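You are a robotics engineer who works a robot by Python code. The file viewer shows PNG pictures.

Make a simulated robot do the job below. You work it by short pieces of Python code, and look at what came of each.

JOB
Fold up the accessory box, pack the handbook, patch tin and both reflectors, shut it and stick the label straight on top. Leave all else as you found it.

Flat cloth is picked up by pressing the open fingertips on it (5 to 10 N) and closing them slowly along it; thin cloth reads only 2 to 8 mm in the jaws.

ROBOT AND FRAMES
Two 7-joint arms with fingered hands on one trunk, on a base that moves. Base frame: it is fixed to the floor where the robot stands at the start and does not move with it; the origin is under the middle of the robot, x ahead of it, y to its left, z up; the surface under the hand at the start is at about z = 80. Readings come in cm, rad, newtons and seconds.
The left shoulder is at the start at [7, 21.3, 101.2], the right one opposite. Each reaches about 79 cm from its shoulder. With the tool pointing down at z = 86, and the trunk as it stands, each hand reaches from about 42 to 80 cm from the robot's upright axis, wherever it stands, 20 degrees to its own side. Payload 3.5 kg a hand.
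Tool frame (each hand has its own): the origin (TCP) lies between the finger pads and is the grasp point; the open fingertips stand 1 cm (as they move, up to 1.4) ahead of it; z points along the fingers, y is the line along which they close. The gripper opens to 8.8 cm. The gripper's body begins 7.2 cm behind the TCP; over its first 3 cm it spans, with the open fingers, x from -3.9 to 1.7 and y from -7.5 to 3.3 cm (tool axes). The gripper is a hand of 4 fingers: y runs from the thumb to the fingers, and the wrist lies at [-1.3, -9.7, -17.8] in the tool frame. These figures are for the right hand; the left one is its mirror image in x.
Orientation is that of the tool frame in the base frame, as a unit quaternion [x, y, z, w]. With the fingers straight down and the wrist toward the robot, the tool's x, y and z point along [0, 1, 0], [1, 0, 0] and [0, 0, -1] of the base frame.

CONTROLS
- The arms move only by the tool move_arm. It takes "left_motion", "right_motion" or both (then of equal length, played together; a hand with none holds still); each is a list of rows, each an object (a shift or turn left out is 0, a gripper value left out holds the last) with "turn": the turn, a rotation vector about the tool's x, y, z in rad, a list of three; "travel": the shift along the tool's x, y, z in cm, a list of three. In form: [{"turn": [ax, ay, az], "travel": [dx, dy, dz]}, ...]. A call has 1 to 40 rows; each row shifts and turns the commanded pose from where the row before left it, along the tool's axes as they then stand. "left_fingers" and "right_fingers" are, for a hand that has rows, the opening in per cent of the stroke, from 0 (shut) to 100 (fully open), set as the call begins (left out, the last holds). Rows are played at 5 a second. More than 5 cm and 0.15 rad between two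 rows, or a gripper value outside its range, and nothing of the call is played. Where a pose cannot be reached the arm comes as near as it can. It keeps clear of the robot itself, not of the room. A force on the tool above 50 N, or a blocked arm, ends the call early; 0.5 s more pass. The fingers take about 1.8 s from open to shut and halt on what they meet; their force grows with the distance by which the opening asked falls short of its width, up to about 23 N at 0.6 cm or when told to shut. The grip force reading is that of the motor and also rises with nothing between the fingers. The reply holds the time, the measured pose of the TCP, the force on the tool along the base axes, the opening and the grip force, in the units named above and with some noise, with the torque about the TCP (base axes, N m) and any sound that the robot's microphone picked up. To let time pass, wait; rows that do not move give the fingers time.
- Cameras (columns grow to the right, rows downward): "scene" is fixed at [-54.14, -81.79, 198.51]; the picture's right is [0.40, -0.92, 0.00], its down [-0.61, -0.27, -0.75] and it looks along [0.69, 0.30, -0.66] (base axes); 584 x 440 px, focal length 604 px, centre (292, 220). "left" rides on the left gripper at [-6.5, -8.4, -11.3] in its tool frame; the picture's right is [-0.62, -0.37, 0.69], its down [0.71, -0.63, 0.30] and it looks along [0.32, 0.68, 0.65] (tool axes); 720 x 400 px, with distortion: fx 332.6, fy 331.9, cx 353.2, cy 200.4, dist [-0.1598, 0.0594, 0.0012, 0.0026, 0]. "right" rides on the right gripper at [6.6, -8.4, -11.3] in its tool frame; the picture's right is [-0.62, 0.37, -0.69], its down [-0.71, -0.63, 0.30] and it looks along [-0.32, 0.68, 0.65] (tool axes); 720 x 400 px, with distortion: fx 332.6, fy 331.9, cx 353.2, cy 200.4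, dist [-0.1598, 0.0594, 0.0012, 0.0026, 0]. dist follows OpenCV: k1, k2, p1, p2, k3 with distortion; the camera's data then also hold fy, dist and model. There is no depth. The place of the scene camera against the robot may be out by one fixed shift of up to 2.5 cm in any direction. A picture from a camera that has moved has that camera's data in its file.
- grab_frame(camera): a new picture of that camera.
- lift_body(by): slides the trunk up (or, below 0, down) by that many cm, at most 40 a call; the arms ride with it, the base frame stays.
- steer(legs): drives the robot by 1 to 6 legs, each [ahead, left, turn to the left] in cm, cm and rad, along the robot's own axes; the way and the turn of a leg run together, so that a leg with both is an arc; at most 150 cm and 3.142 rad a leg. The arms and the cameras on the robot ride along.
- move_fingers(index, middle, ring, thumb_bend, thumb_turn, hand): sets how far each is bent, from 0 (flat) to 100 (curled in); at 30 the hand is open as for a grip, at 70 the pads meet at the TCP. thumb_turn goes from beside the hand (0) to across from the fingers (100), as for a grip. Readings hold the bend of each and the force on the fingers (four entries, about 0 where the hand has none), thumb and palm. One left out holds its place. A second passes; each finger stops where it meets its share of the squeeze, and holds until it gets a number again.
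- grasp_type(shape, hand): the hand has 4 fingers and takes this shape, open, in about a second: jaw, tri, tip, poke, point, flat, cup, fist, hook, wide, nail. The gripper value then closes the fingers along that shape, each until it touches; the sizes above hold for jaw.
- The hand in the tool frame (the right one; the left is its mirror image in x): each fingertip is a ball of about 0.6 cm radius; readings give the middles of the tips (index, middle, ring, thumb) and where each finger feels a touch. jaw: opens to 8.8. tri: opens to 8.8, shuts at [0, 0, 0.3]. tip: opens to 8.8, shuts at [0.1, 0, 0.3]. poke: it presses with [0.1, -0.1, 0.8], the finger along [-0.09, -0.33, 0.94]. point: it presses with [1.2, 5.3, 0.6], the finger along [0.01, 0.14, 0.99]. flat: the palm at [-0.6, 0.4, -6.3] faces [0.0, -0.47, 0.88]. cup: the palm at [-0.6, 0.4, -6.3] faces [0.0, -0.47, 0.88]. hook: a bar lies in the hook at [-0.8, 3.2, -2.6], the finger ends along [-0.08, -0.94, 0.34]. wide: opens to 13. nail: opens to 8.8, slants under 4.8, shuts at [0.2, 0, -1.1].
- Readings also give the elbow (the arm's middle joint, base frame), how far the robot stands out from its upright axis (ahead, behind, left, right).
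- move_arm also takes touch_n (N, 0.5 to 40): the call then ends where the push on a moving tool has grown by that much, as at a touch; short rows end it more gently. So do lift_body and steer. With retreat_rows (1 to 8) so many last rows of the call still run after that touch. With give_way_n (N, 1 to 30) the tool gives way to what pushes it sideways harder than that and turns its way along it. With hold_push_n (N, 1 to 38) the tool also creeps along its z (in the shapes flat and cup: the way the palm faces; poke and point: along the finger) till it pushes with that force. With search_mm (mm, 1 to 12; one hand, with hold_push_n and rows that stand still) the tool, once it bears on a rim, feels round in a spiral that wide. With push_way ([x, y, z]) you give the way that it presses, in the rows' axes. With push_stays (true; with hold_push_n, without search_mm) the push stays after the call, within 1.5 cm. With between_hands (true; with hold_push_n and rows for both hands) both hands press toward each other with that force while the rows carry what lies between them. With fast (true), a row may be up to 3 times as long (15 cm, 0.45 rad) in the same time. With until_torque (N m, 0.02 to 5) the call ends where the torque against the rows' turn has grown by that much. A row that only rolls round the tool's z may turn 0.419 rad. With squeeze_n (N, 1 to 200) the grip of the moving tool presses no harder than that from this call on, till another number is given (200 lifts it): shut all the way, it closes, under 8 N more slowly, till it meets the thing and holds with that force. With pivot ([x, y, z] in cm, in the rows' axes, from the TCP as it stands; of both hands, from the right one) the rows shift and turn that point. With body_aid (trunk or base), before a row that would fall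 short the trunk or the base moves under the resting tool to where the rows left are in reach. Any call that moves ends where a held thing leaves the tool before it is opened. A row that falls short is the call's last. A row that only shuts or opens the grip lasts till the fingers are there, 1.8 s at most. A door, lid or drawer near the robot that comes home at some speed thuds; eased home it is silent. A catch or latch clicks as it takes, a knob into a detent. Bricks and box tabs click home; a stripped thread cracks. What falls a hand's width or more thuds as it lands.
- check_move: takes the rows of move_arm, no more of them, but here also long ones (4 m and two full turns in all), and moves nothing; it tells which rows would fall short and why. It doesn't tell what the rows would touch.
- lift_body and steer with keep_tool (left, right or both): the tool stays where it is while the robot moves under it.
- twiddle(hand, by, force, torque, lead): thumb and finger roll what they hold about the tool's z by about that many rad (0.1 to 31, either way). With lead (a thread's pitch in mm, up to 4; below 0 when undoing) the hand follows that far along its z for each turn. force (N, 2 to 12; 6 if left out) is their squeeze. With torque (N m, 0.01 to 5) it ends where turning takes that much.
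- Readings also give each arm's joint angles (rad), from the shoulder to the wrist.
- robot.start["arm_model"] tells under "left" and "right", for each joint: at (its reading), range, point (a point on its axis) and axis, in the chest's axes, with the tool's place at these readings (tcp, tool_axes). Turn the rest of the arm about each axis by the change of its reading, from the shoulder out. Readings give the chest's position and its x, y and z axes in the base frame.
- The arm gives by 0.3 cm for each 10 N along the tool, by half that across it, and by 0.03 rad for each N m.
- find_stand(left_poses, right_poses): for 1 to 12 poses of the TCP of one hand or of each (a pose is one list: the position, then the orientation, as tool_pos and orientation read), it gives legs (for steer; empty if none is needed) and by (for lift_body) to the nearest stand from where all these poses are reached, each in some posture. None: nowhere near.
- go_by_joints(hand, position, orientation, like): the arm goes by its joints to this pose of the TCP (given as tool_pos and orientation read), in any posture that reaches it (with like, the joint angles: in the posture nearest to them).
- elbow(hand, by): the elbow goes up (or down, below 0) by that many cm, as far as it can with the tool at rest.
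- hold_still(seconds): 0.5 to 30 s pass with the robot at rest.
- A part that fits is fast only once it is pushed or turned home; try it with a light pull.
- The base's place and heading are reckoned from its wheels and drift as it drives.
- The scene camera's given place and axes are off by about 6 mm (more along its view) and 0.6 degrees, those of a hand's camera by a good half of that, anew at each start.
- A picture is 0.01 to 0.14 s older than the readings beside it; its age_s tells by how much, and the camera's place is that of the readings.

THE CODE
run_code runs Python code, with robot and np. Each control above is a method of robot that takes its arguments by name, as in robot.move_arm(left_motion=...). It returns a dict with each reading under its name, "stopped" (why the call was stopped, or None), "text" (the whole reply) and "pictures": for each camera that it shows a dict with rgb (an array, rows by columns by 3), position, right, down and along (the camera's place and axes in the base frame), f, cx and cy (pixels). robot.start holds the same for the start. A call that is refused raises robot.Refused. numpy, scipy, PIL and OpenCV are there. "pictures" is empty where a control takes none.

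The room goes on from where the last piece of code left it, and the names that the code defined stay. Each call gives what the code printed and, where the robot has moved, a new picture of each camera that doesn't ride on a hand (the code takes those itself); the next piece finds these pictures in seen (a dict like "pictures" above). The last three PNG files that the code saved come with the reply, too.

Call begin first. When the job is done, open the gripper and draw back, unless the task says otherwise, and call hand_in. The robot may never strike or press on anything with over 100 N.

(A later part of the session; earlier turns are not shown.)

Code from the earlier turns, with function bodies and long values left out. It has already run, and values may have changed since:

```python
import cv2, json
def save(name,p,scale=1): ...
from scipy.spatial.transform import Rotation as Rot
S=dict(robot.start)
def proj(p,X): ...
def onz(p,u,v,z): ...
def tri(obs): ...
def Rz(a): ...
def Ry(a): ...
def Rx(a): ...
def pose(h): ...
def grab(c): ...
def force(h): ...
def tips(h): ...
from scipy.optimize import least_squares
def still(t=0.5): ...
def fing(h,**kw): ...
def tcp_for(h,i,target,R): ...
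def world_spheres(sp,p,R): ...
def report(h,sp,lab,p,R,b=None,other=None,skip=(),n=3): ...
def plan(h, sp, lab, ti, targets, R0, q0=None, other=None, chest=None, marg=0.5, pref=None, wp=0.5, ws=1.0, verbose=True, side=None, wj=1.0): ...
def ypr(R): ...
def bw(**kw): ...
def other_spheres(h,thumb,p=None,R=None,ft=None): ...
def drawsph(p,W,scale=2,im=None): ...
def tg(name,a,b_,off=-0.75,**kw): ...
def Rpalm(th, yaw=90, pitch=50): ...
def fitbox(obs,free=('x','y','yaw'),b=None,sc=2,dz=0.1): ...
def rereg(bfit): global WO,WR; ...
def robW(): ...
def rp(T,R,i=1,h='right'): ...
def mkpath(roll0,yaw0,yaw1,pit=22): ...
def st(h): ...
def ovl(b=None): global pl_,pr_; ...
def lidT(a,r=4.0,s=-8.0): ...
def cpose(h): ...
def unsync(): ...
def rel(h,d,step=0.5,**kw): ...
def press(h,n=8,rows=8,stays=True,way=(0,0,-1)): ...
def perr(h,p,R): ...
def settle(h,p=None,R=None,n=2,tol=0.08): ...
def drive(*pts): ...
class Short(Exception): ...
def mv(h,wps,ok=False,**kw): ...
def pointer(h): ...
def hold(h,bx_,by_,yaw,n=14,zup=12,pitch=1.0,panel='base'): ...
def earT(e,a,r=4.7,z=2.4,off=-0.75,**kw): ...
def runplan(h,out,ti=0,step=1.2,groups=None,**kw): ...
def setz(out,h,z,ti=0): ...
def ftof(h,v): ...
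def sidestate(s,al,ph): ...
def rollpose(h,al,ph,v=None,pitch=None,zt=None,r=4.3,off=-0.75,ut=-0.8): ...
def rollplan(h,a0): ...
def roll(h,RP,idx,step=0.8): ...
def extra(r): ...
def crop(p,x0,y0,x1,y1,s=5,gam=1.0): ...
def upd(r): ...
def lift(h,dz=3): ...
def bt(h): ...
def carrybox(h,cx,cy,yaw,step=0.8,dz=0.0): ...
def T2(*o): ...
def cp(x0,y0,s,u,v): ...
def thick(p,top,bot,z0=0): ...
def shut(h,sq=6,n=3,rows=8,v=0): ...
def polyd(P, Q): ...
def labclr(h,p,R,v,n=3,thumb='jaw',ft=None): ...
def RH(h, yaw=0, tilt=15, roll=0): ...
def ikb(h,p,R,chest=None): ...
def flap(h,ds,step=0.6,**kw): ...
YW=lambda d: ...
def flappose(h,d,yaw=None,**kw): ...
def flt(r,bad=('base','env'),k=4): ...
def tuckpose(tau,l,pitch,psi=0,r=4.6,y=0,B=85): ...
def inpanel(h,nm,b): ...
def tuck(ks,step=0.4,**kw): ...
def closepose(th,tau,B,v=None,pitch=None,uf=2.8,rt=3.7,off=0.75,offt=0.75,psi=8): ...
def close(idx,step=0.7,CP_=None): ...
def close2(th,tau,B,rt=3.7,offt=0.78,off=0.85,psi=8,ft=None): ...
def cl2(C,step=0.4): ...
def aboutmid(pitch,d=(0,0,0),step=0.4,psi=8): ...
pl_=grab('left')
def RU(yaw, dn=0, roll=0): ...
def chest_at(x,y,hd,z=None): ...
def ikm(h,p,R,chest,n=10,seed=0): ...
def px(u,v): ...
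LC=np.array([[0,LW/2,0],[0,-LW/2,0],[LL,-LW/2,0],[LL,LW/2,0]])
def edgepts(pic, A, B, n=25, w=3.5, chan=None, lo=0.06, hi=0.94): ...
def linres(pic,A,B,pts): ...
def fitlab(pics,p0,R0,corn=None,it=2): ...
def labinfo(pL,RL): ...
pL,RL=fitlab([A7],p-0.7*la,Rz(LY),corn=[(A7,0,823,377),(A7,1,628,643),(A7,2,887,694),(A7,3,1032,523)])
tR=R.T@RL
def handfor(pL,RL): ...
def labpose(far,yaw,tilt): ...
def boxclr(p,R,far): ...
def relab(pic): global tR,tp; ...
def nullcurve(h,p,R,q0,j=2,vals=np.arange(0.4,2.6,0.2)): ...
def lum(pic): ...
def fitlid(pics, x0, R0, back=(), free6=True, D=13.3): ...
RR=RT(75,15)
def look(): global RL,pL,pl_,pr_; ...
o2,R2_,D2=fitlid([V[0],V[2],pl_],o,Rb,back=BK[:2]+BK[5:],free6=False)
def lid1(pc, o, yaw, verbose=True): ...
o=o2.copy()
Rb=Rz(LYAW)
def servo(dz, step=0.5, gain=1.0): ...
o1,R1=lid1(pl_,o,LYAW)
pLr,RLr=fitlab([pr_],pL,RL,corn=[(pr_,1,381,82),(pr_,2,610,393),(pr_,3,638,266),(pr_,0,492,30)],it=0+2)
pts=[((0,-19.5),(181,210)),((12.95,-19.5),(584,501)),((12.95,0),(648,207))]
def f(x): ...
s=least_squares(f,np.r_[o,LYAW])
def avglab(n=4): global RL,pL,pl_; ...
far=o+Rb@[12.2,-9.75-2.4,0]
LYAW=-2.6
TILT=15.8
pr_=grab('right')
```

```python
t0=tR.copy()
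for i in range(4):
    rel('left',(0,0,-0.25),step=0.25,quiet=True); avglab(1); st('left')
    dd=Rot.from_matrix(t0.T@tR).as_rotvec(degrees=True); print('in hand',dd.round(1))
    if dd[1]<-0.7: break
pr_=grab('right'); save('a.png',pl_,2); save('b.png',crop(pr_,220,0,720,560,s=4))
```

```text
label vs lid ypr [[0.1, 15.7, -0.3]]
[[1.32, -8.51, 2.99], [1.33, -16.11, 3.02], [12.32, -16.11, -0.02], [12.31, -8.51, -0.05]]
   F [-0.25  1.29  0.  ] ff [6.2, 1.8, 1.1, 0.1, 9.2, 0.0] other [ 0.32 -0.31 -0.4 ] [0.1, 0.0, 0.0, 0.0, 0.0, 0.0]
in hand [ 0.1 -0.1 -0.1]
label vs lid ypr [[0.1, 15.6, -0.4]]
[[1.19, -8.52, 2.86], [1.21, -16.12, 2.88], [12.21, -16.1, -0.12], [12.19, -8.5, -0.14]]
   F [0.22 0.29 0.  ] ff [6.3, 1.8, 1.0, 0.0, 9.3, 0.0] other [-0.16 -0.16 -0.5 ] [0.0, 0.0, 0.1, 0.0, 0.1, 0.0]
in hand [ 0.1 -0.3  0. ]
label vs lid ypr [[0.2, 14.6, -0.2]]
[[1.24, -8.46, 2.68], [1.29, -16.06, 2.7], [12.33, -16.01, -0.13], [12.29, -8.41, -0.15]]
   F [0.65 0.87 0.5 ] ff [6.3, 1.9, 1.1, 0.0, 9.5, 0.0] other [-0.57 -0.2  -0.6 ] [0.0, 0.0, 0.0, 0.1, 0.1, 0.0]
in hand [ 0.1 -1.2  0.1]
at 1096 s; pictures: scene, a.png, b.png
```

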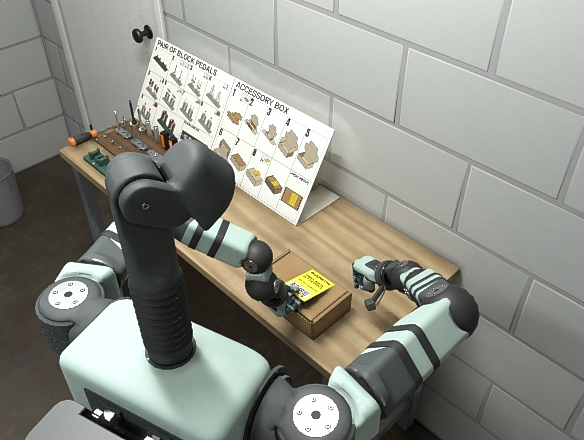

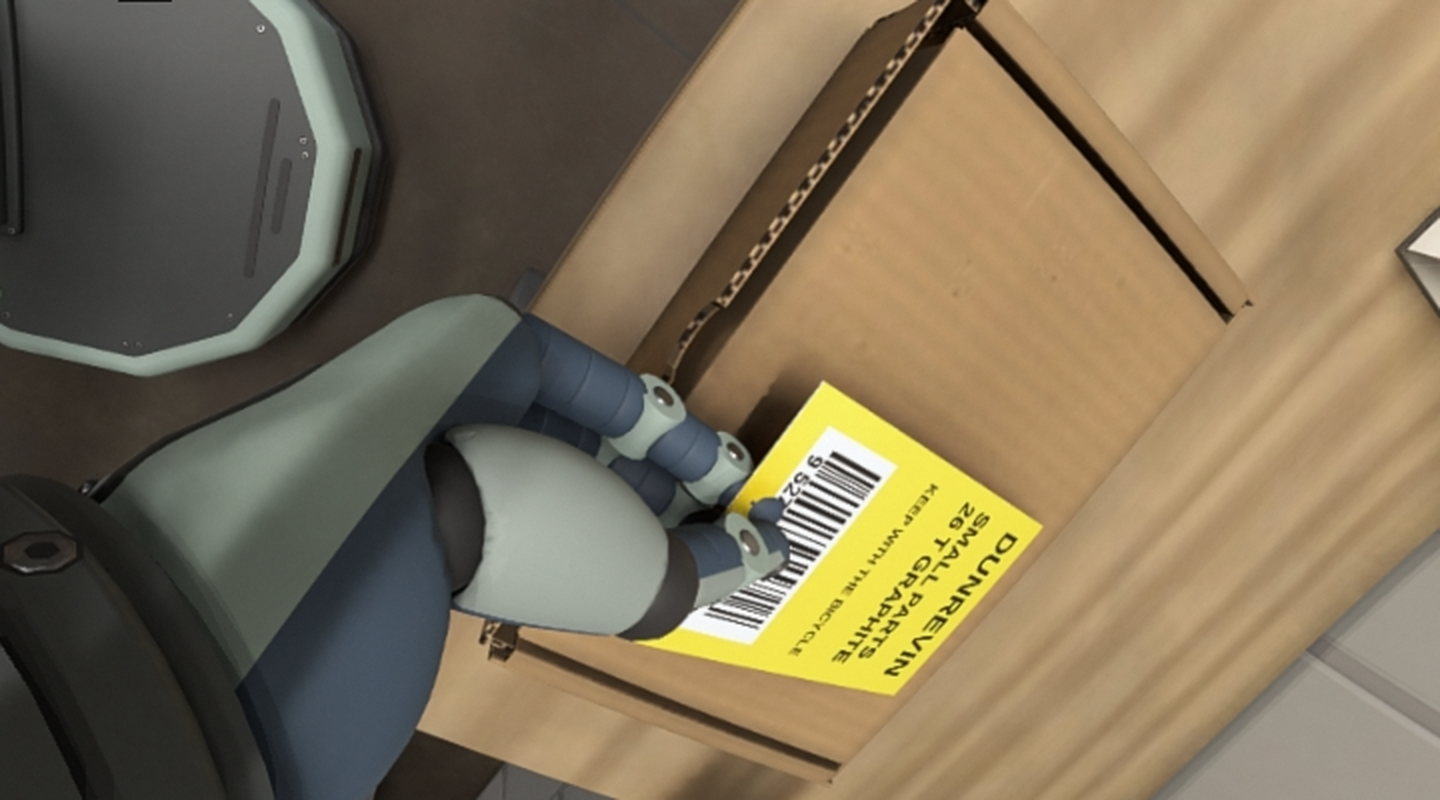

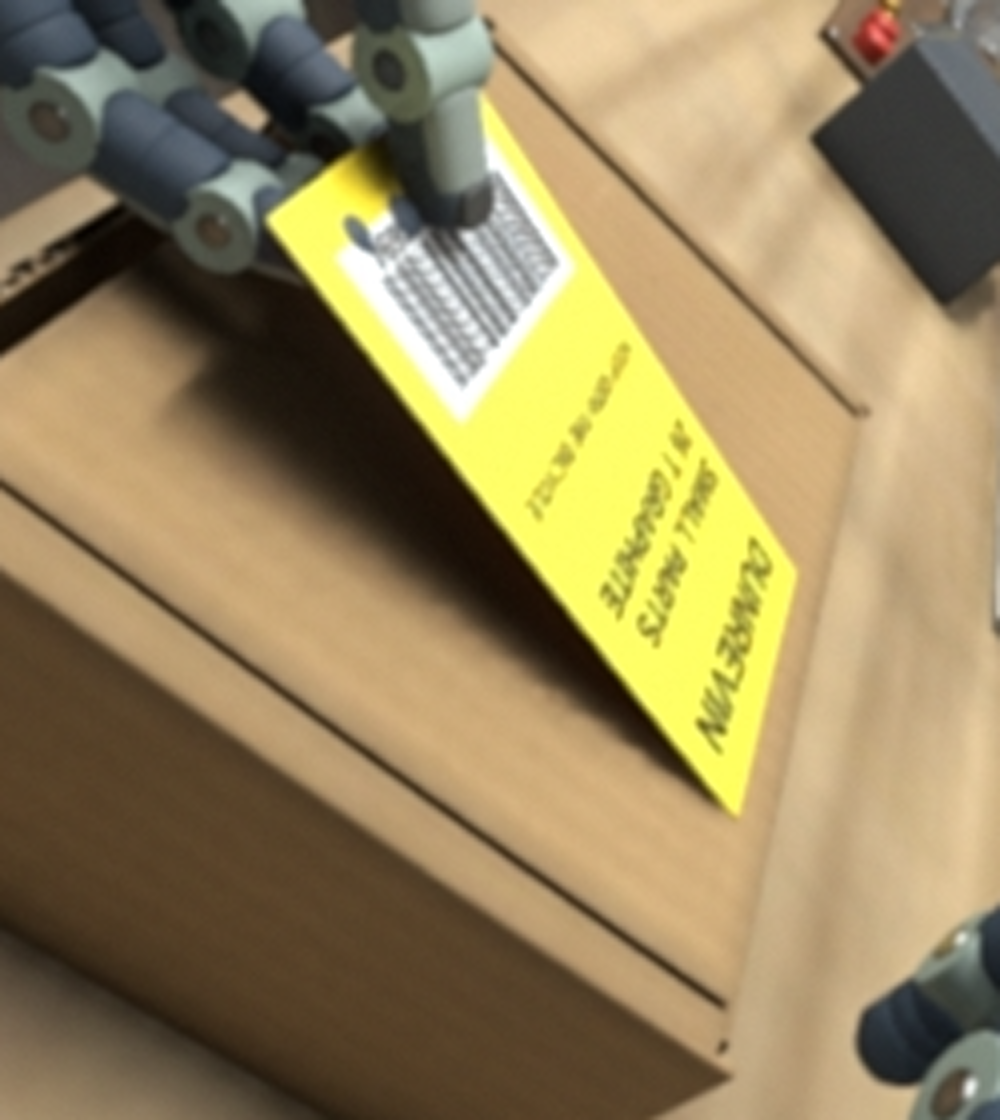

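```python
tgt=o+Rb@[12.3-1.5,-12.25,0]; tgt[2]=9.2
mv('right',[(tcp_for('right',0,tgt+[0,-3,1.5],RR),RR),(tcp_for('right',0,tgt,RR),RR)],step=1.2); still(0.6)
print(((tips('right')[0]-o)@Rb).round(2),tips('right')[0])
pl_=grab('left'); pr_=grab('right')
im=cv2.resize(pl_['rgb'],None,fx=2,fy=2,interpolation=cv2.INTER_CUBIC)
for u,v in proj(pl_,np.array([tips('right')[0],tips('right')[0]-[0,0,1.5]])): cv2.drawMarker(im,(int(2*u+.5),int(2*v+.5)),(255,0,0),cv2.MARKER_CROSS,11,1)
save('a.png',im); save('b.png',pr_,2)
```

```text
right p [ 0.05 -4.28  9.36] F [ 0.39 -0.5  -0.1 ] w 0.01 ff [0.0, 0.0, 0.0, 0.1, 0.1, 0.0] j [ 1.54  0.1   0.79  0.93 -0.09 -0.29 -1.28]
[ 10.7  -12.06   1.81] [-0.07 -3.98  9.14]
at 1099 s; pictures: scene, a.png, b.png
```

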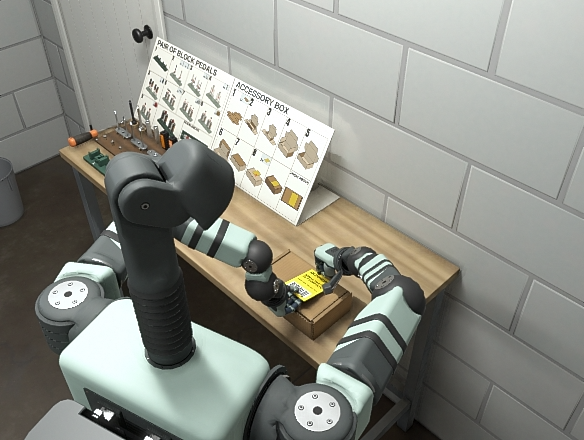

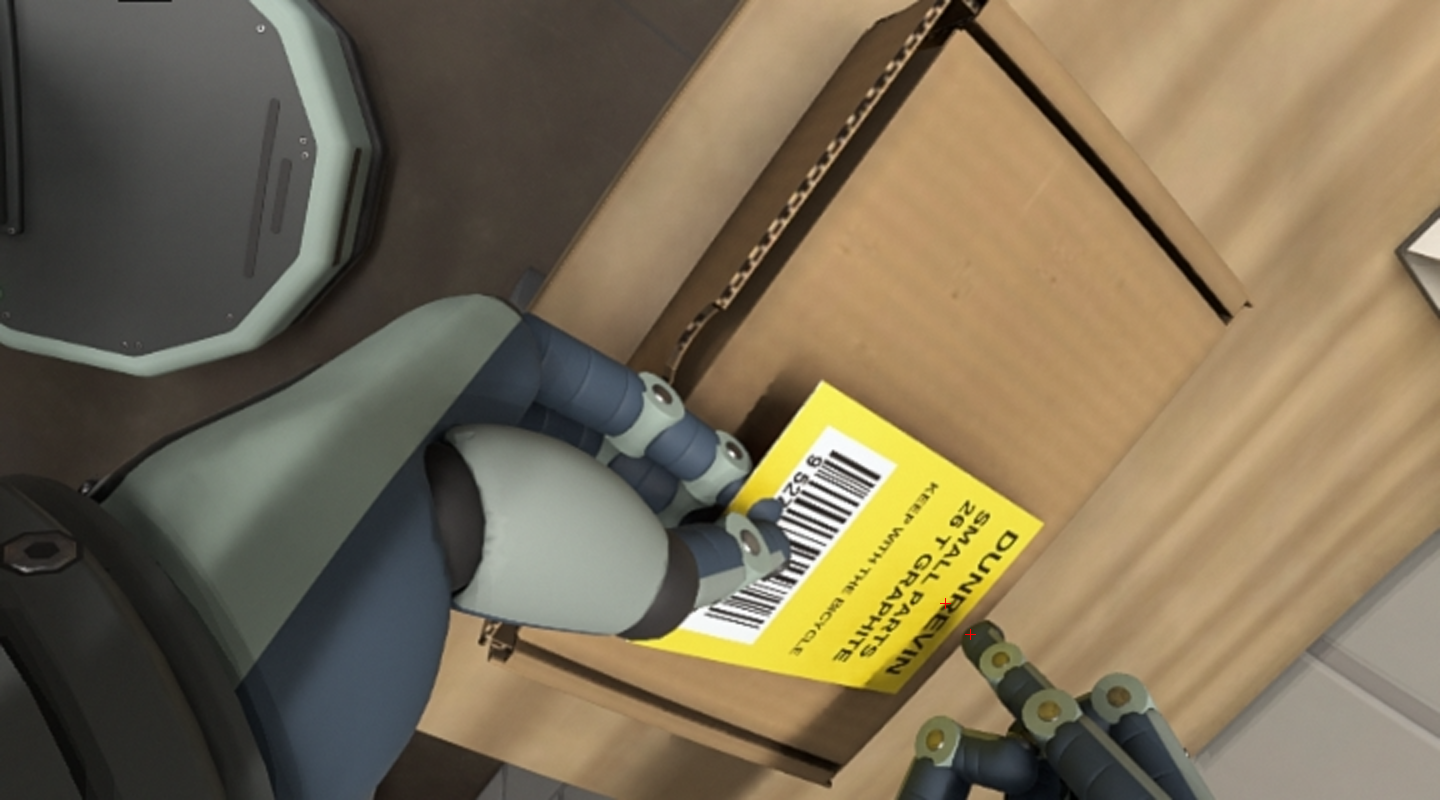

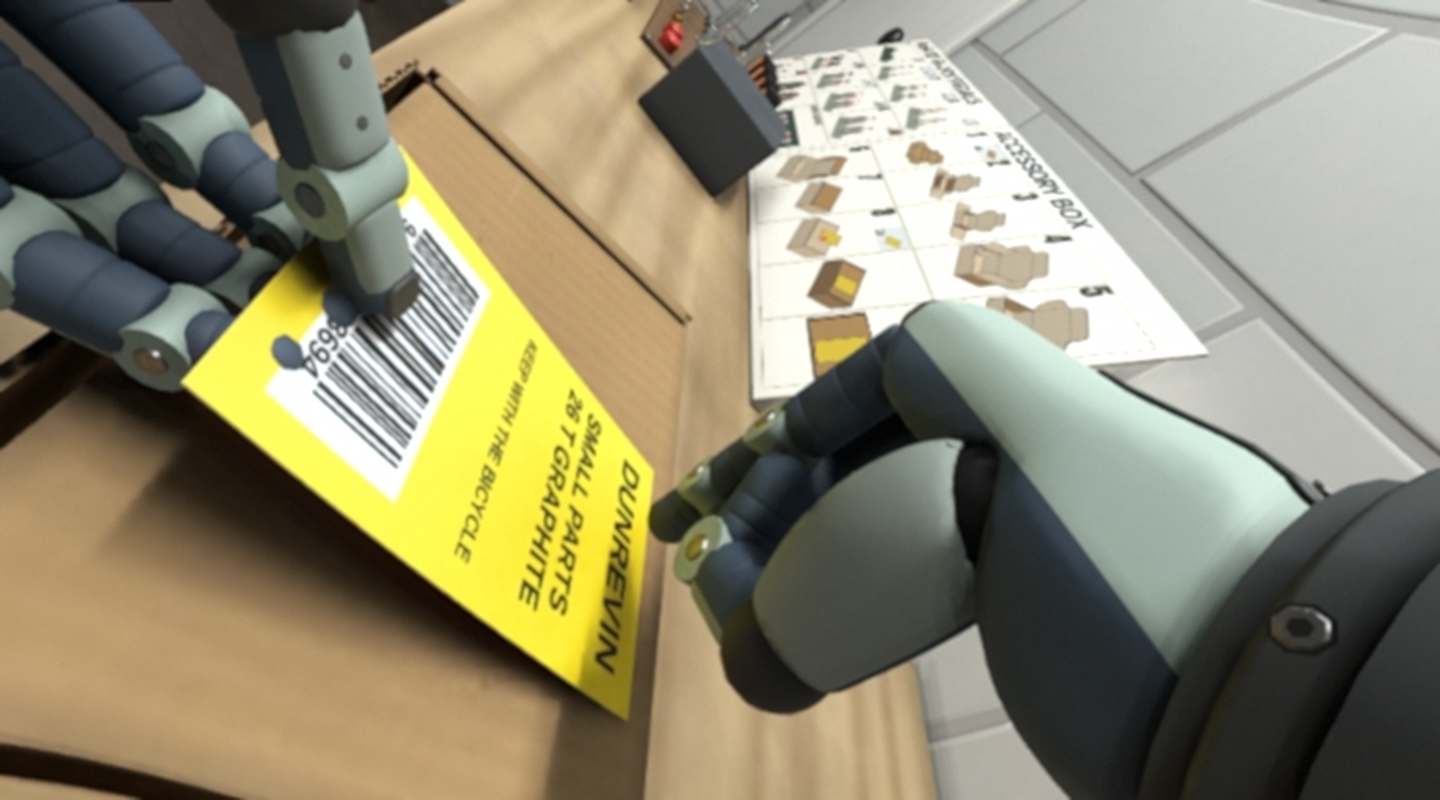

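```python
rel('right',(-0.25,-0.1,-0.8),step=0.4,quiet=True)
for i in range(8):
    rel('right',(0,0,-0.18),step=0.18,quiet=True); f=S['right_finger forces'][0]; print(tips('right')[0].round(2),f,force('right'))
    if f>0.8: break
press('right',n=3,rows=5,stays=True); st('right')
avglab(1); pr_=grab('right'); save('a.png',pl_,2); save('b.png',pr_,2)
```

```text
[-0.35 -4.07  8.37] 0.1 [0.5  0.07 0.9 ]
[-0.23 -4.03  8.26] 0.1 [-0.03 -0.22  0.3 ]
[-0.41 -4.2   8.03] 0.0 [-0.03 -0.22  0.5 ]
[-0.17 -4.17  7.87] 1.4 [ 0.6  -0.21  0.4 ]
  right p [-0.01 -4.47  8.09] F [0.56 0.52 3.8 ] w 0.01 ff [2.9, 0.0, 0.0, 0.1, 0.1, 0.1] j [ 1.5   0.1   0.78  0.91 -0.11 -0.29 -1.29]
   F [0.56 0.52 3.8 ] ff [2.9, 0.0, 0.0, 0.1, 0.1, 0.1] other [-0.18 -0.38 -0.6 ] [6.7, 2.0, 1.8, 0.1, 10.1, 0.0]
label vs lid ypr [[0.3, 14.5, -0.0]]
[[1.19, -8.44, 2.66], [1.22, -16.04, 2.67], [12.27, -16.0, -0.13], [12.24, -8.4, -0.14]]
at 1104 s; pictures: scene, a.png, b.png
```

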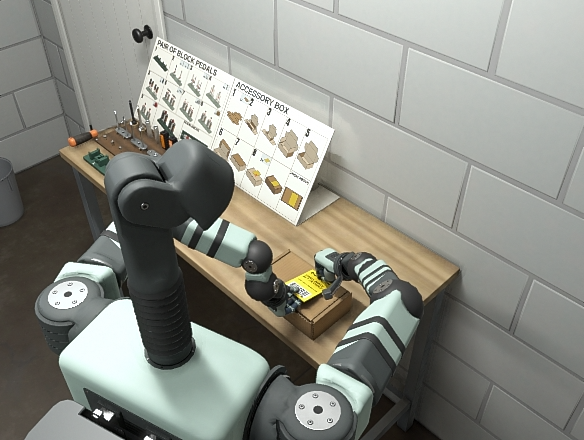

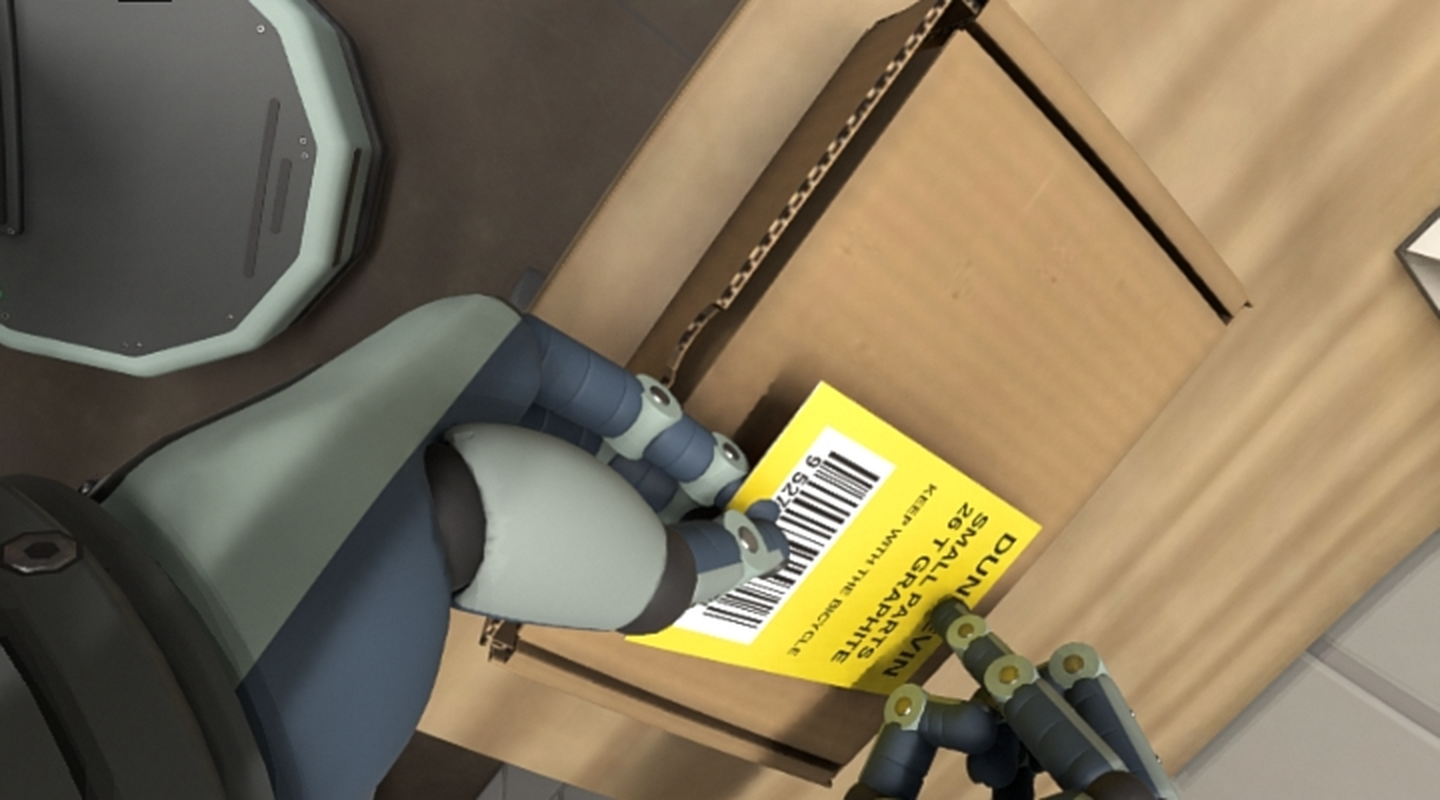

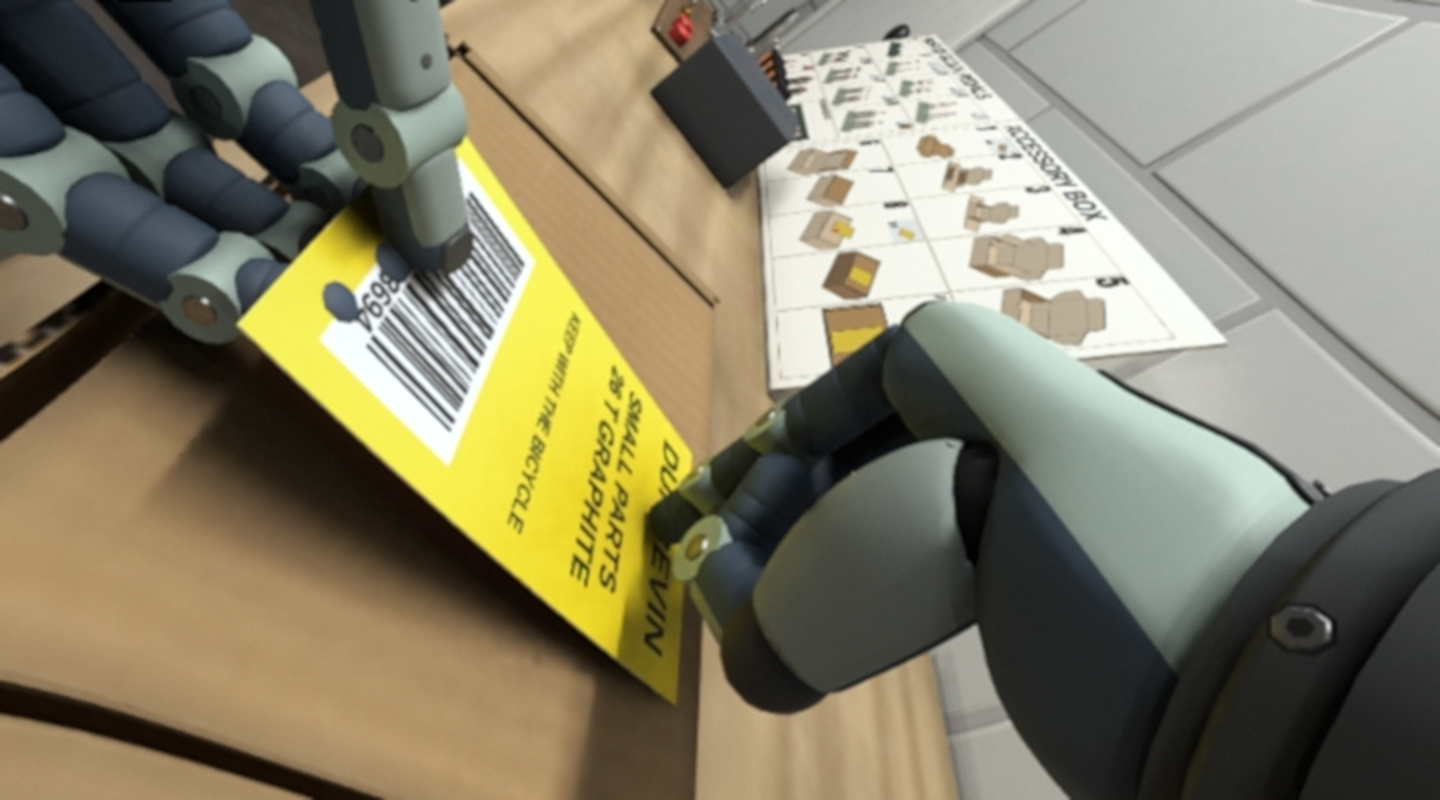

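```python
print({k:v for k,v in S.items() if 'left' in k and ('bend' in k or 'finger' in k)})
fing('left',thumb_bend=52); print({k:v for k,v in S.items() if 'left' in k and ('bend' in k or 'finger' in k)}); st('right')
avglab(1); pr_=grab('right'); save('a.png',pl_,2); save('b.png',pr_,2)
```

```text
{'left_finger_force': 11.9, 'left_bend': [71.0, 71.0, 71.0, 70.0, 100.0], 'left_finger forces': [6.7, 2.1, 1.6, 0.1, 10.1, 0.1], 'left_fingertips': [[-0.41, 0.43, 0.29], [0.89, 0.28, 0.29], [2.23, 0.04, 0.06], [0.02, -0.4, 0.16]]}
{'left_finger_force': 0.2, 'left_bend': [71.0, 71.0, 71.0, 68.0, 100.0], 'left_finger forces': [0.4, 0.1, 0.0, 0.1, 0.0, 0.1], 'left_fingertips': [[-0.41, 0.43, 0.29], [0.85, 0.37, 0.28], [2.23, 0.04, 0.06], [0.3, -2.5, 0.25]]}
   F [-0.12 -0.26  2.1 ] ff [2.4, 0.0, 0.0, 0.1, 0.0, 0.0] other [ 0.09  0.03 -1.5 ] [0.4, 0.1, 0.0, 0.1, 0.0, 0.1]
label vs lid ypr [[0.4, 15.4, 0.0]]
[[1.16, -8.53, 2.84], [1.21, -16.13, 2.84], [12.21, -16.06, -0.14], [12.17, -8.46, -0.14]]
at 1106 s; pictures: scene, a.png, b.png
```

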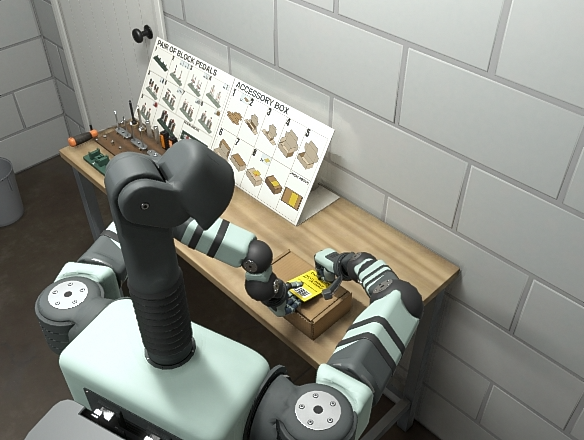

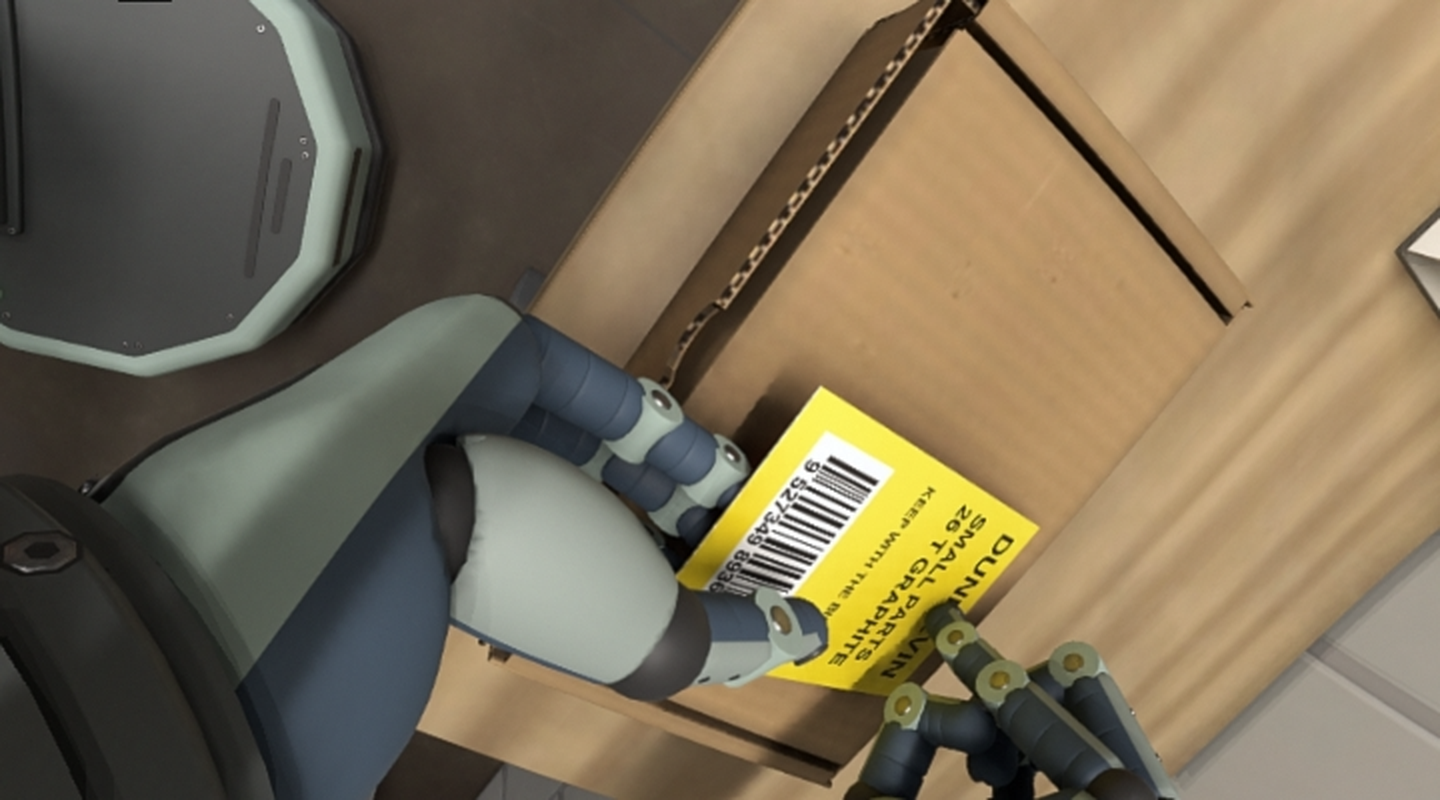

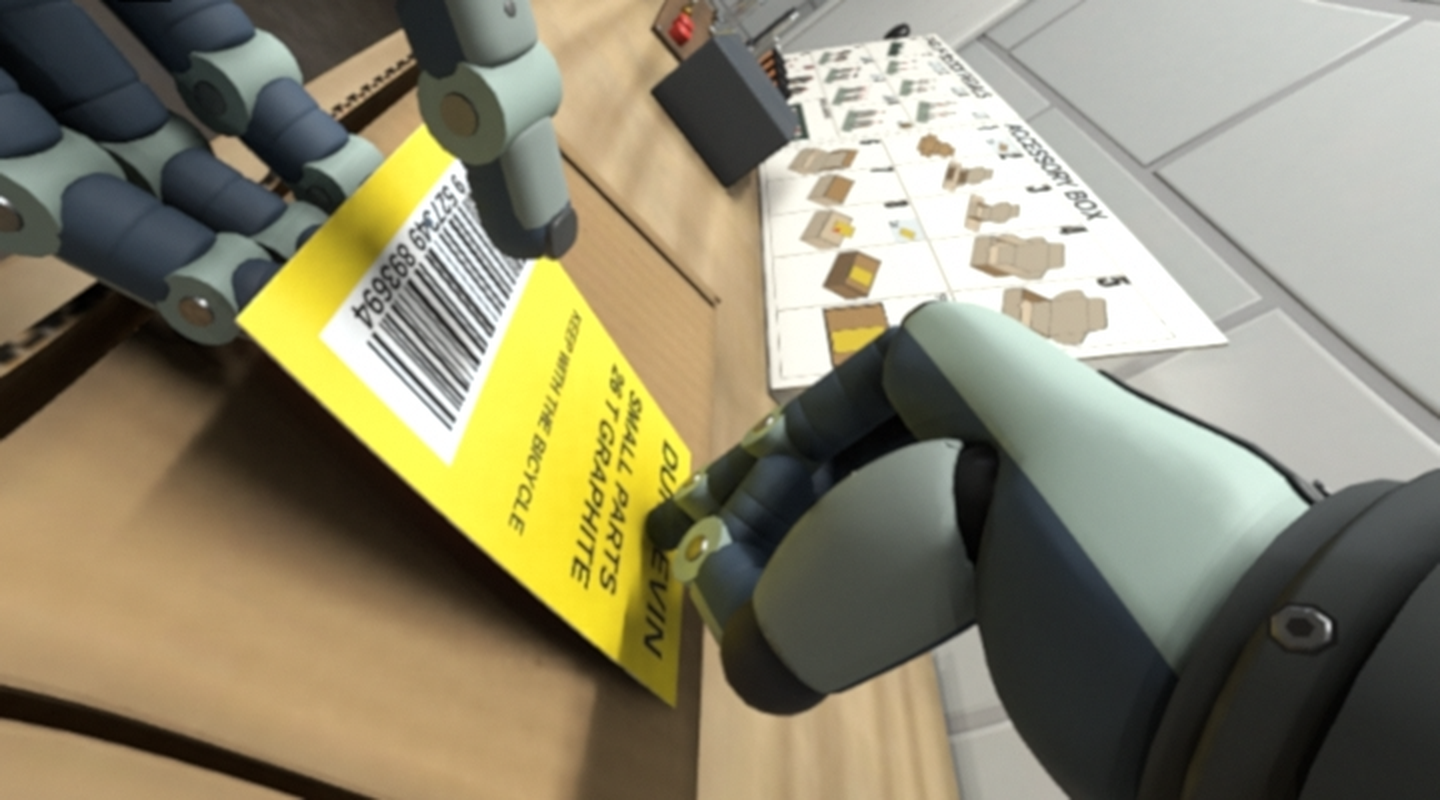

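```python
unsync()
def labnow():
    global pL,RL,pl_
    pl_=grab('left'); pL,RL=fitlab([pl_],pL,RL,it=3); o1,R1=lid1(pl_,o,LYAW,verbose=False)
    print('label vs lid',Rot.from_matrix(R1.T@RL).as_euler('ZYX',degrees=True).round(1),((pL+LC@RL.T-o)@Rb).round(2).tolist())
for i in range(2):
    rel('left',Rb@[-0.45,0,-0.08],step=0.23,quiet=True); st('left'); labnow()
pr_=grab('right'); save('a.png',pl_,2); save('b.png',pr_,2)
```

```text
F [-0.93  0.84 -0.4 ] ff [0.5, 0.0, 0.0, 0.0, 0.0, 0.0] other [ 0.42 -0.28  2.9 ] [3.5, 0.1, 0.1, 0.0, 0.0, 0.0]
n [18, 14, 12, 25] med res 0.02
label vs lid [ 0.8 14.7 -0.1] [[1.16, -8.68, 2.7], [1.25, -16.28, 2.69], [12.29, -16.14, -0.16], [12.19, -8.54, -0.16]]
   F [-0.16  0.16 -0.7 ] ff [0.4, 0.0, 0.0, 0.0, 0.0, 0.0] other [0.85 0.3  2.7 ] [2.2, 0.0, 0.0, 0.0, 0.1, 0.0]
n [18, 16, 11, 25] med res 0.03
label vs lid [ 0.5 13.7  0.2] [[0.97, -8.57, 2.52], [1.02, -16.17, 2.52], [12.1, -16.09, -0.14], [12.05, -8.49, -0.13]]
at 1108 s; pictures: scene, a.png, b.png
```

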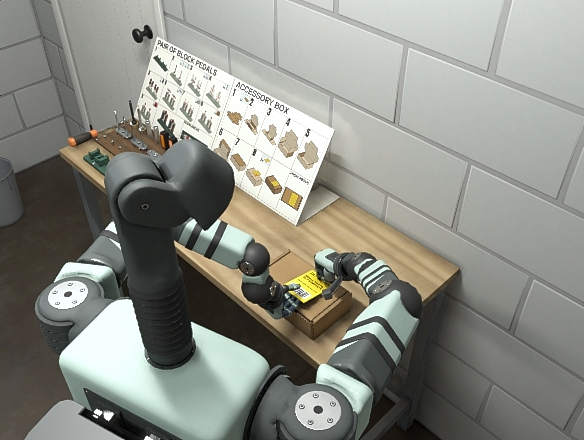

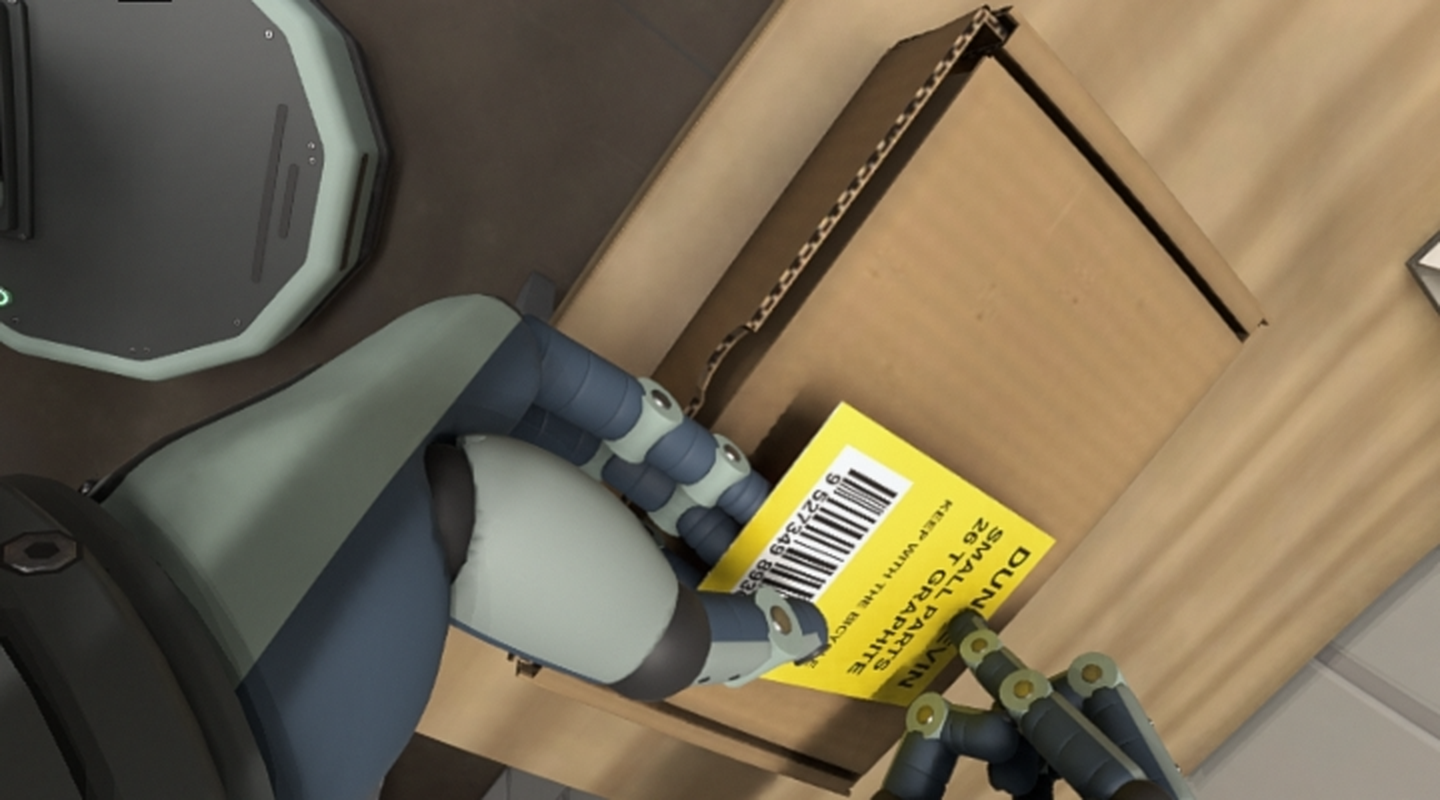

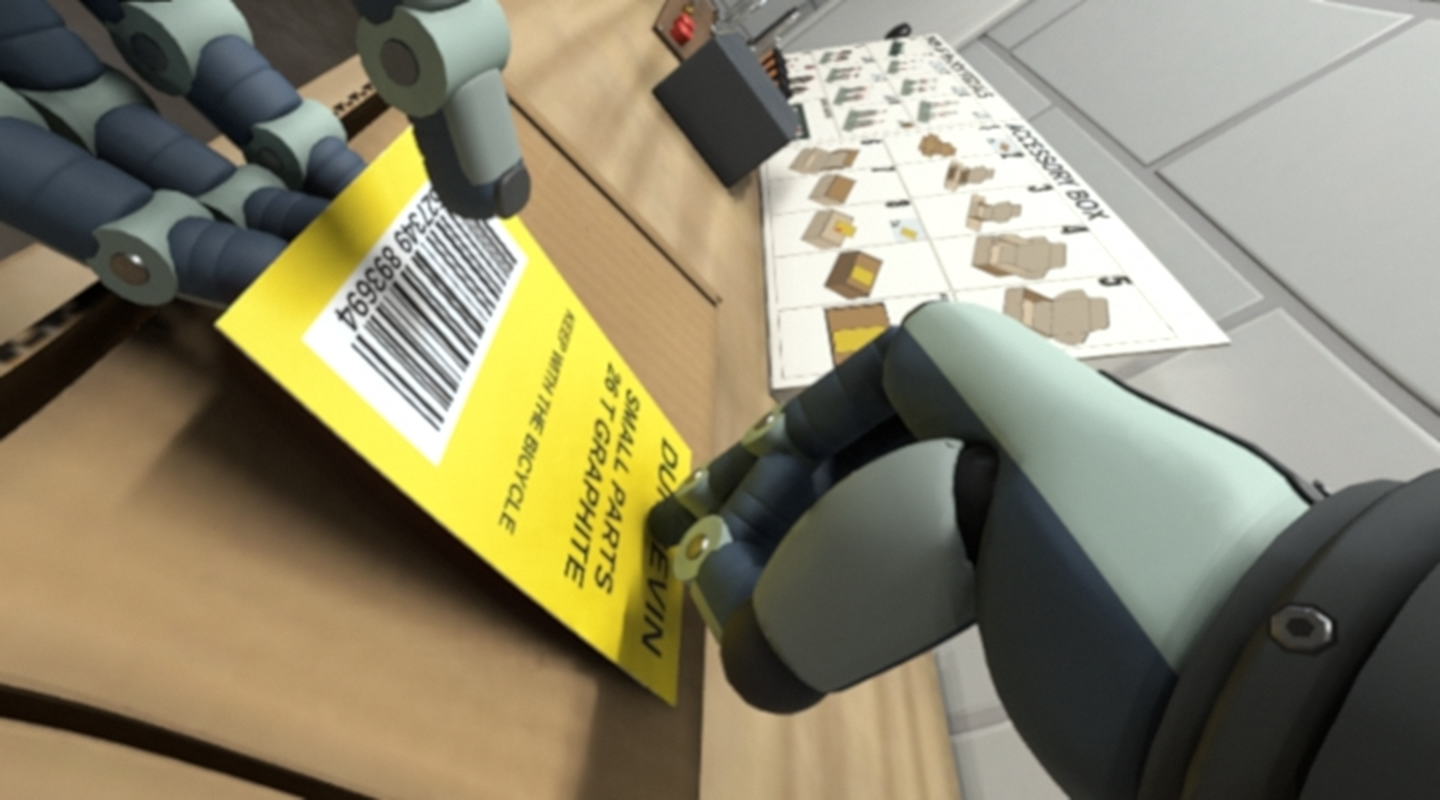

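```python
rel('left',Rb@[-0.4,0,-0.25],step=0.15,quiet=True); st('left')
rel('left',Rb@[-0.5,0,-0.25],step=0.15,quiet=True); st('left')
rel('left',Rb@[-1.0,0,0],step=0.25,quiet=True); st('left'); still(0.6)
pl_=grab('left'); pr_=grab('right'); save('a.png',pl_,2); save('b.png',pr_,2)
```

```text
F [ 0.13 -0.38 -0.1 ] ff [0.2, 0.1, 0.0, 0.0, 0.1, 0.1] other [0.46 0.8  2.1 ] [2.0, 0.0, 0.0, 0.0, 0.0, 0.0]
   F [ 0.   0.  -0.2] ff [0.4, 0.1, 0.1, 0.0, 0.0, 0.0] other [1.06 0.91 1.7 ] [1.7, 0.0, 0.0, 0.0, 0.0, 0.1]
   F [-0.17  0.47  0.  ] ff [0.0, 0.0, 0.0, 0.0, 0.0, 0.0] other [ 0.2  -0.57  2.6 ] [2.5, 0.0, 0.1, 0.1, 0.1, 0.0]
at 1113 s; pictures: scene, a.png, b.png
```

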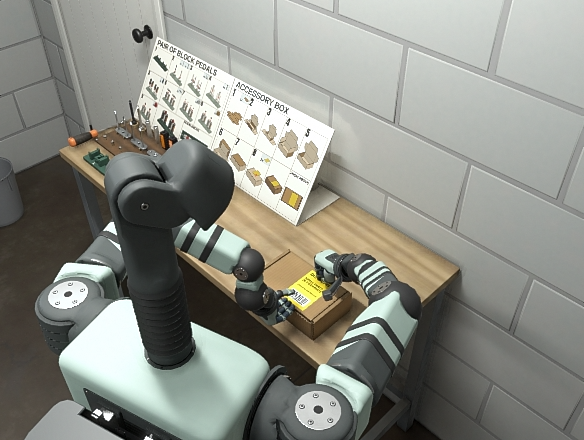

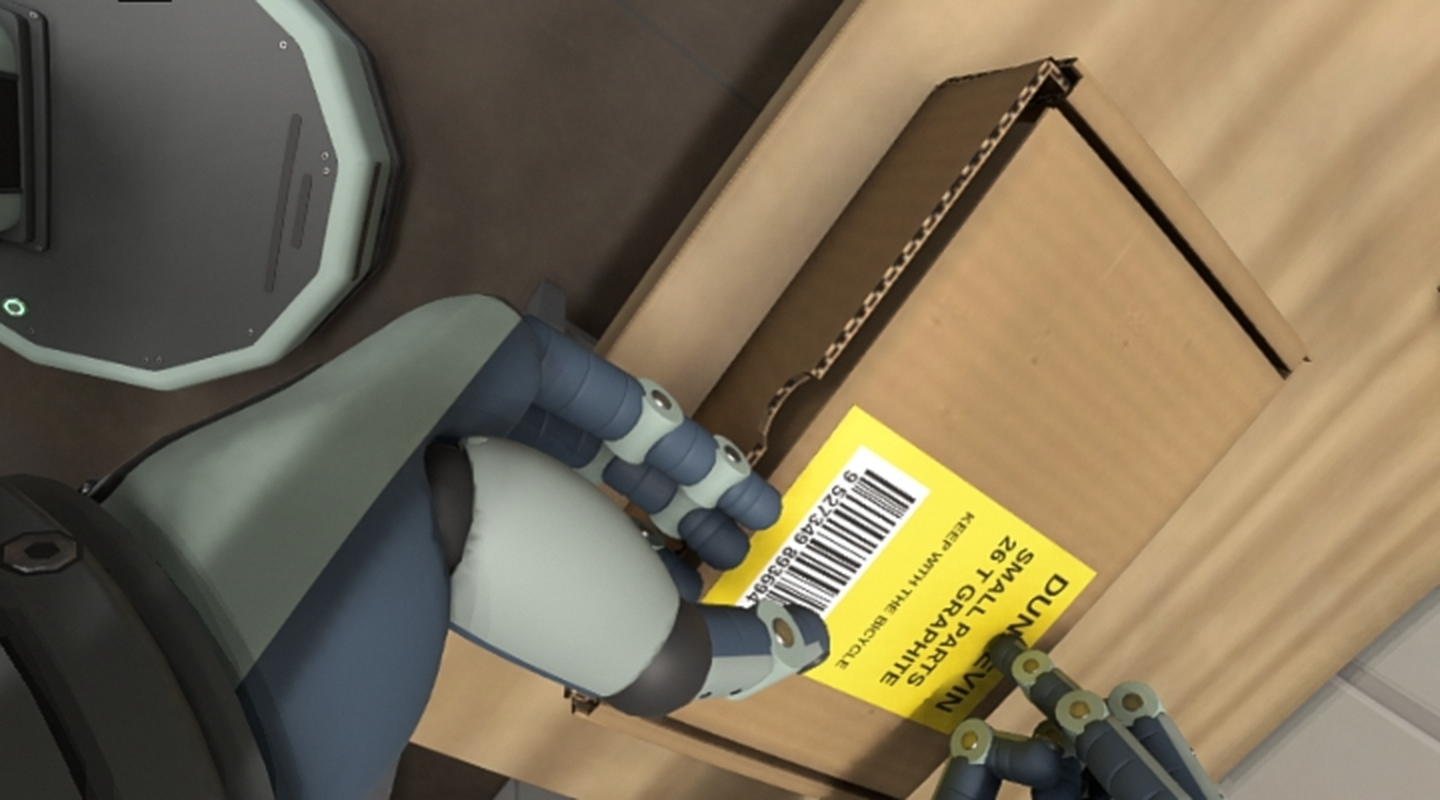

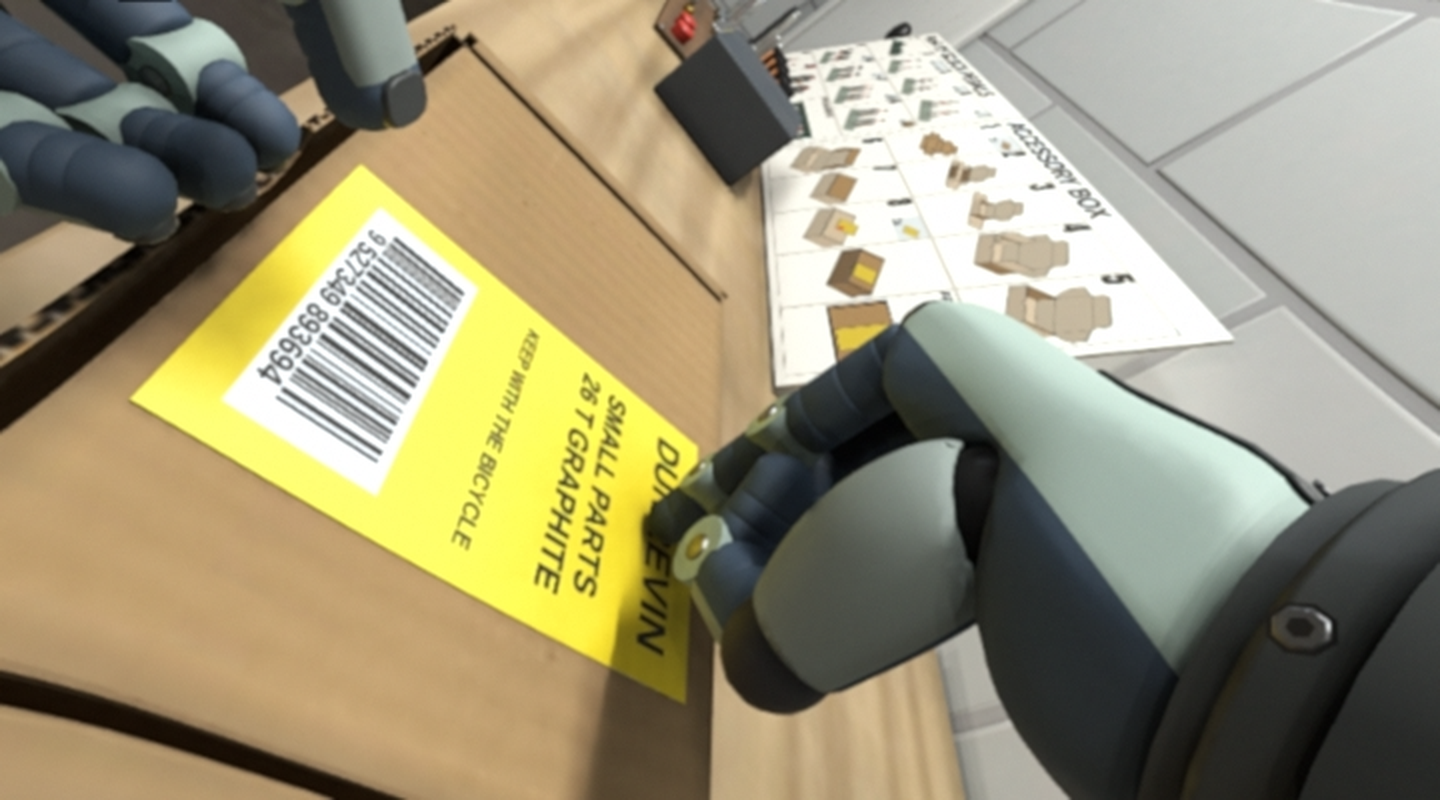

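```python
p,R=cpose('left'); mv('left',[(p+[-2,0,1.5],R),(p+[-4,5,7],Rz(8)@R),(p+[-3,7,12],Rz(8)@R)],step=1.5); still(0.6)
pL=o+Rb@[0.75,-12.3,-0.1]; RL=Rb.copy(); labnow(); st('right')
save('a.png',pl_,2)
```

```text
left p [-14.55   3.24  20.79] F [ 0.45 -0.37  0.5 ] w 1.69 ff [0.0, 0.1, 0.0, 0.0, 0.0, 0.0] j [1.91 0.55 1.15 2.14 1.24 0.45 2.9 ]
n [1, 0, 7, 15] med res 0.06
label vs lid [ 0.7 -0.5  1. ] [[0.69, -8.69, -0.37], [0.78, -16.29, -0.51], [12.18, -16.15, -0.4], [12.09, -8.56, -0.26]]
   F [1.57 0.35 2.7 ] ff [2.5, 0.1, 0.0, 0.0, 0.0, 0.0] other [-0.42  0.59  0.2 ] [0.1, 0.1, 0.0, 0.1, 0.1, 0.0]
at 1117 s; pictures: scene, a.png
```

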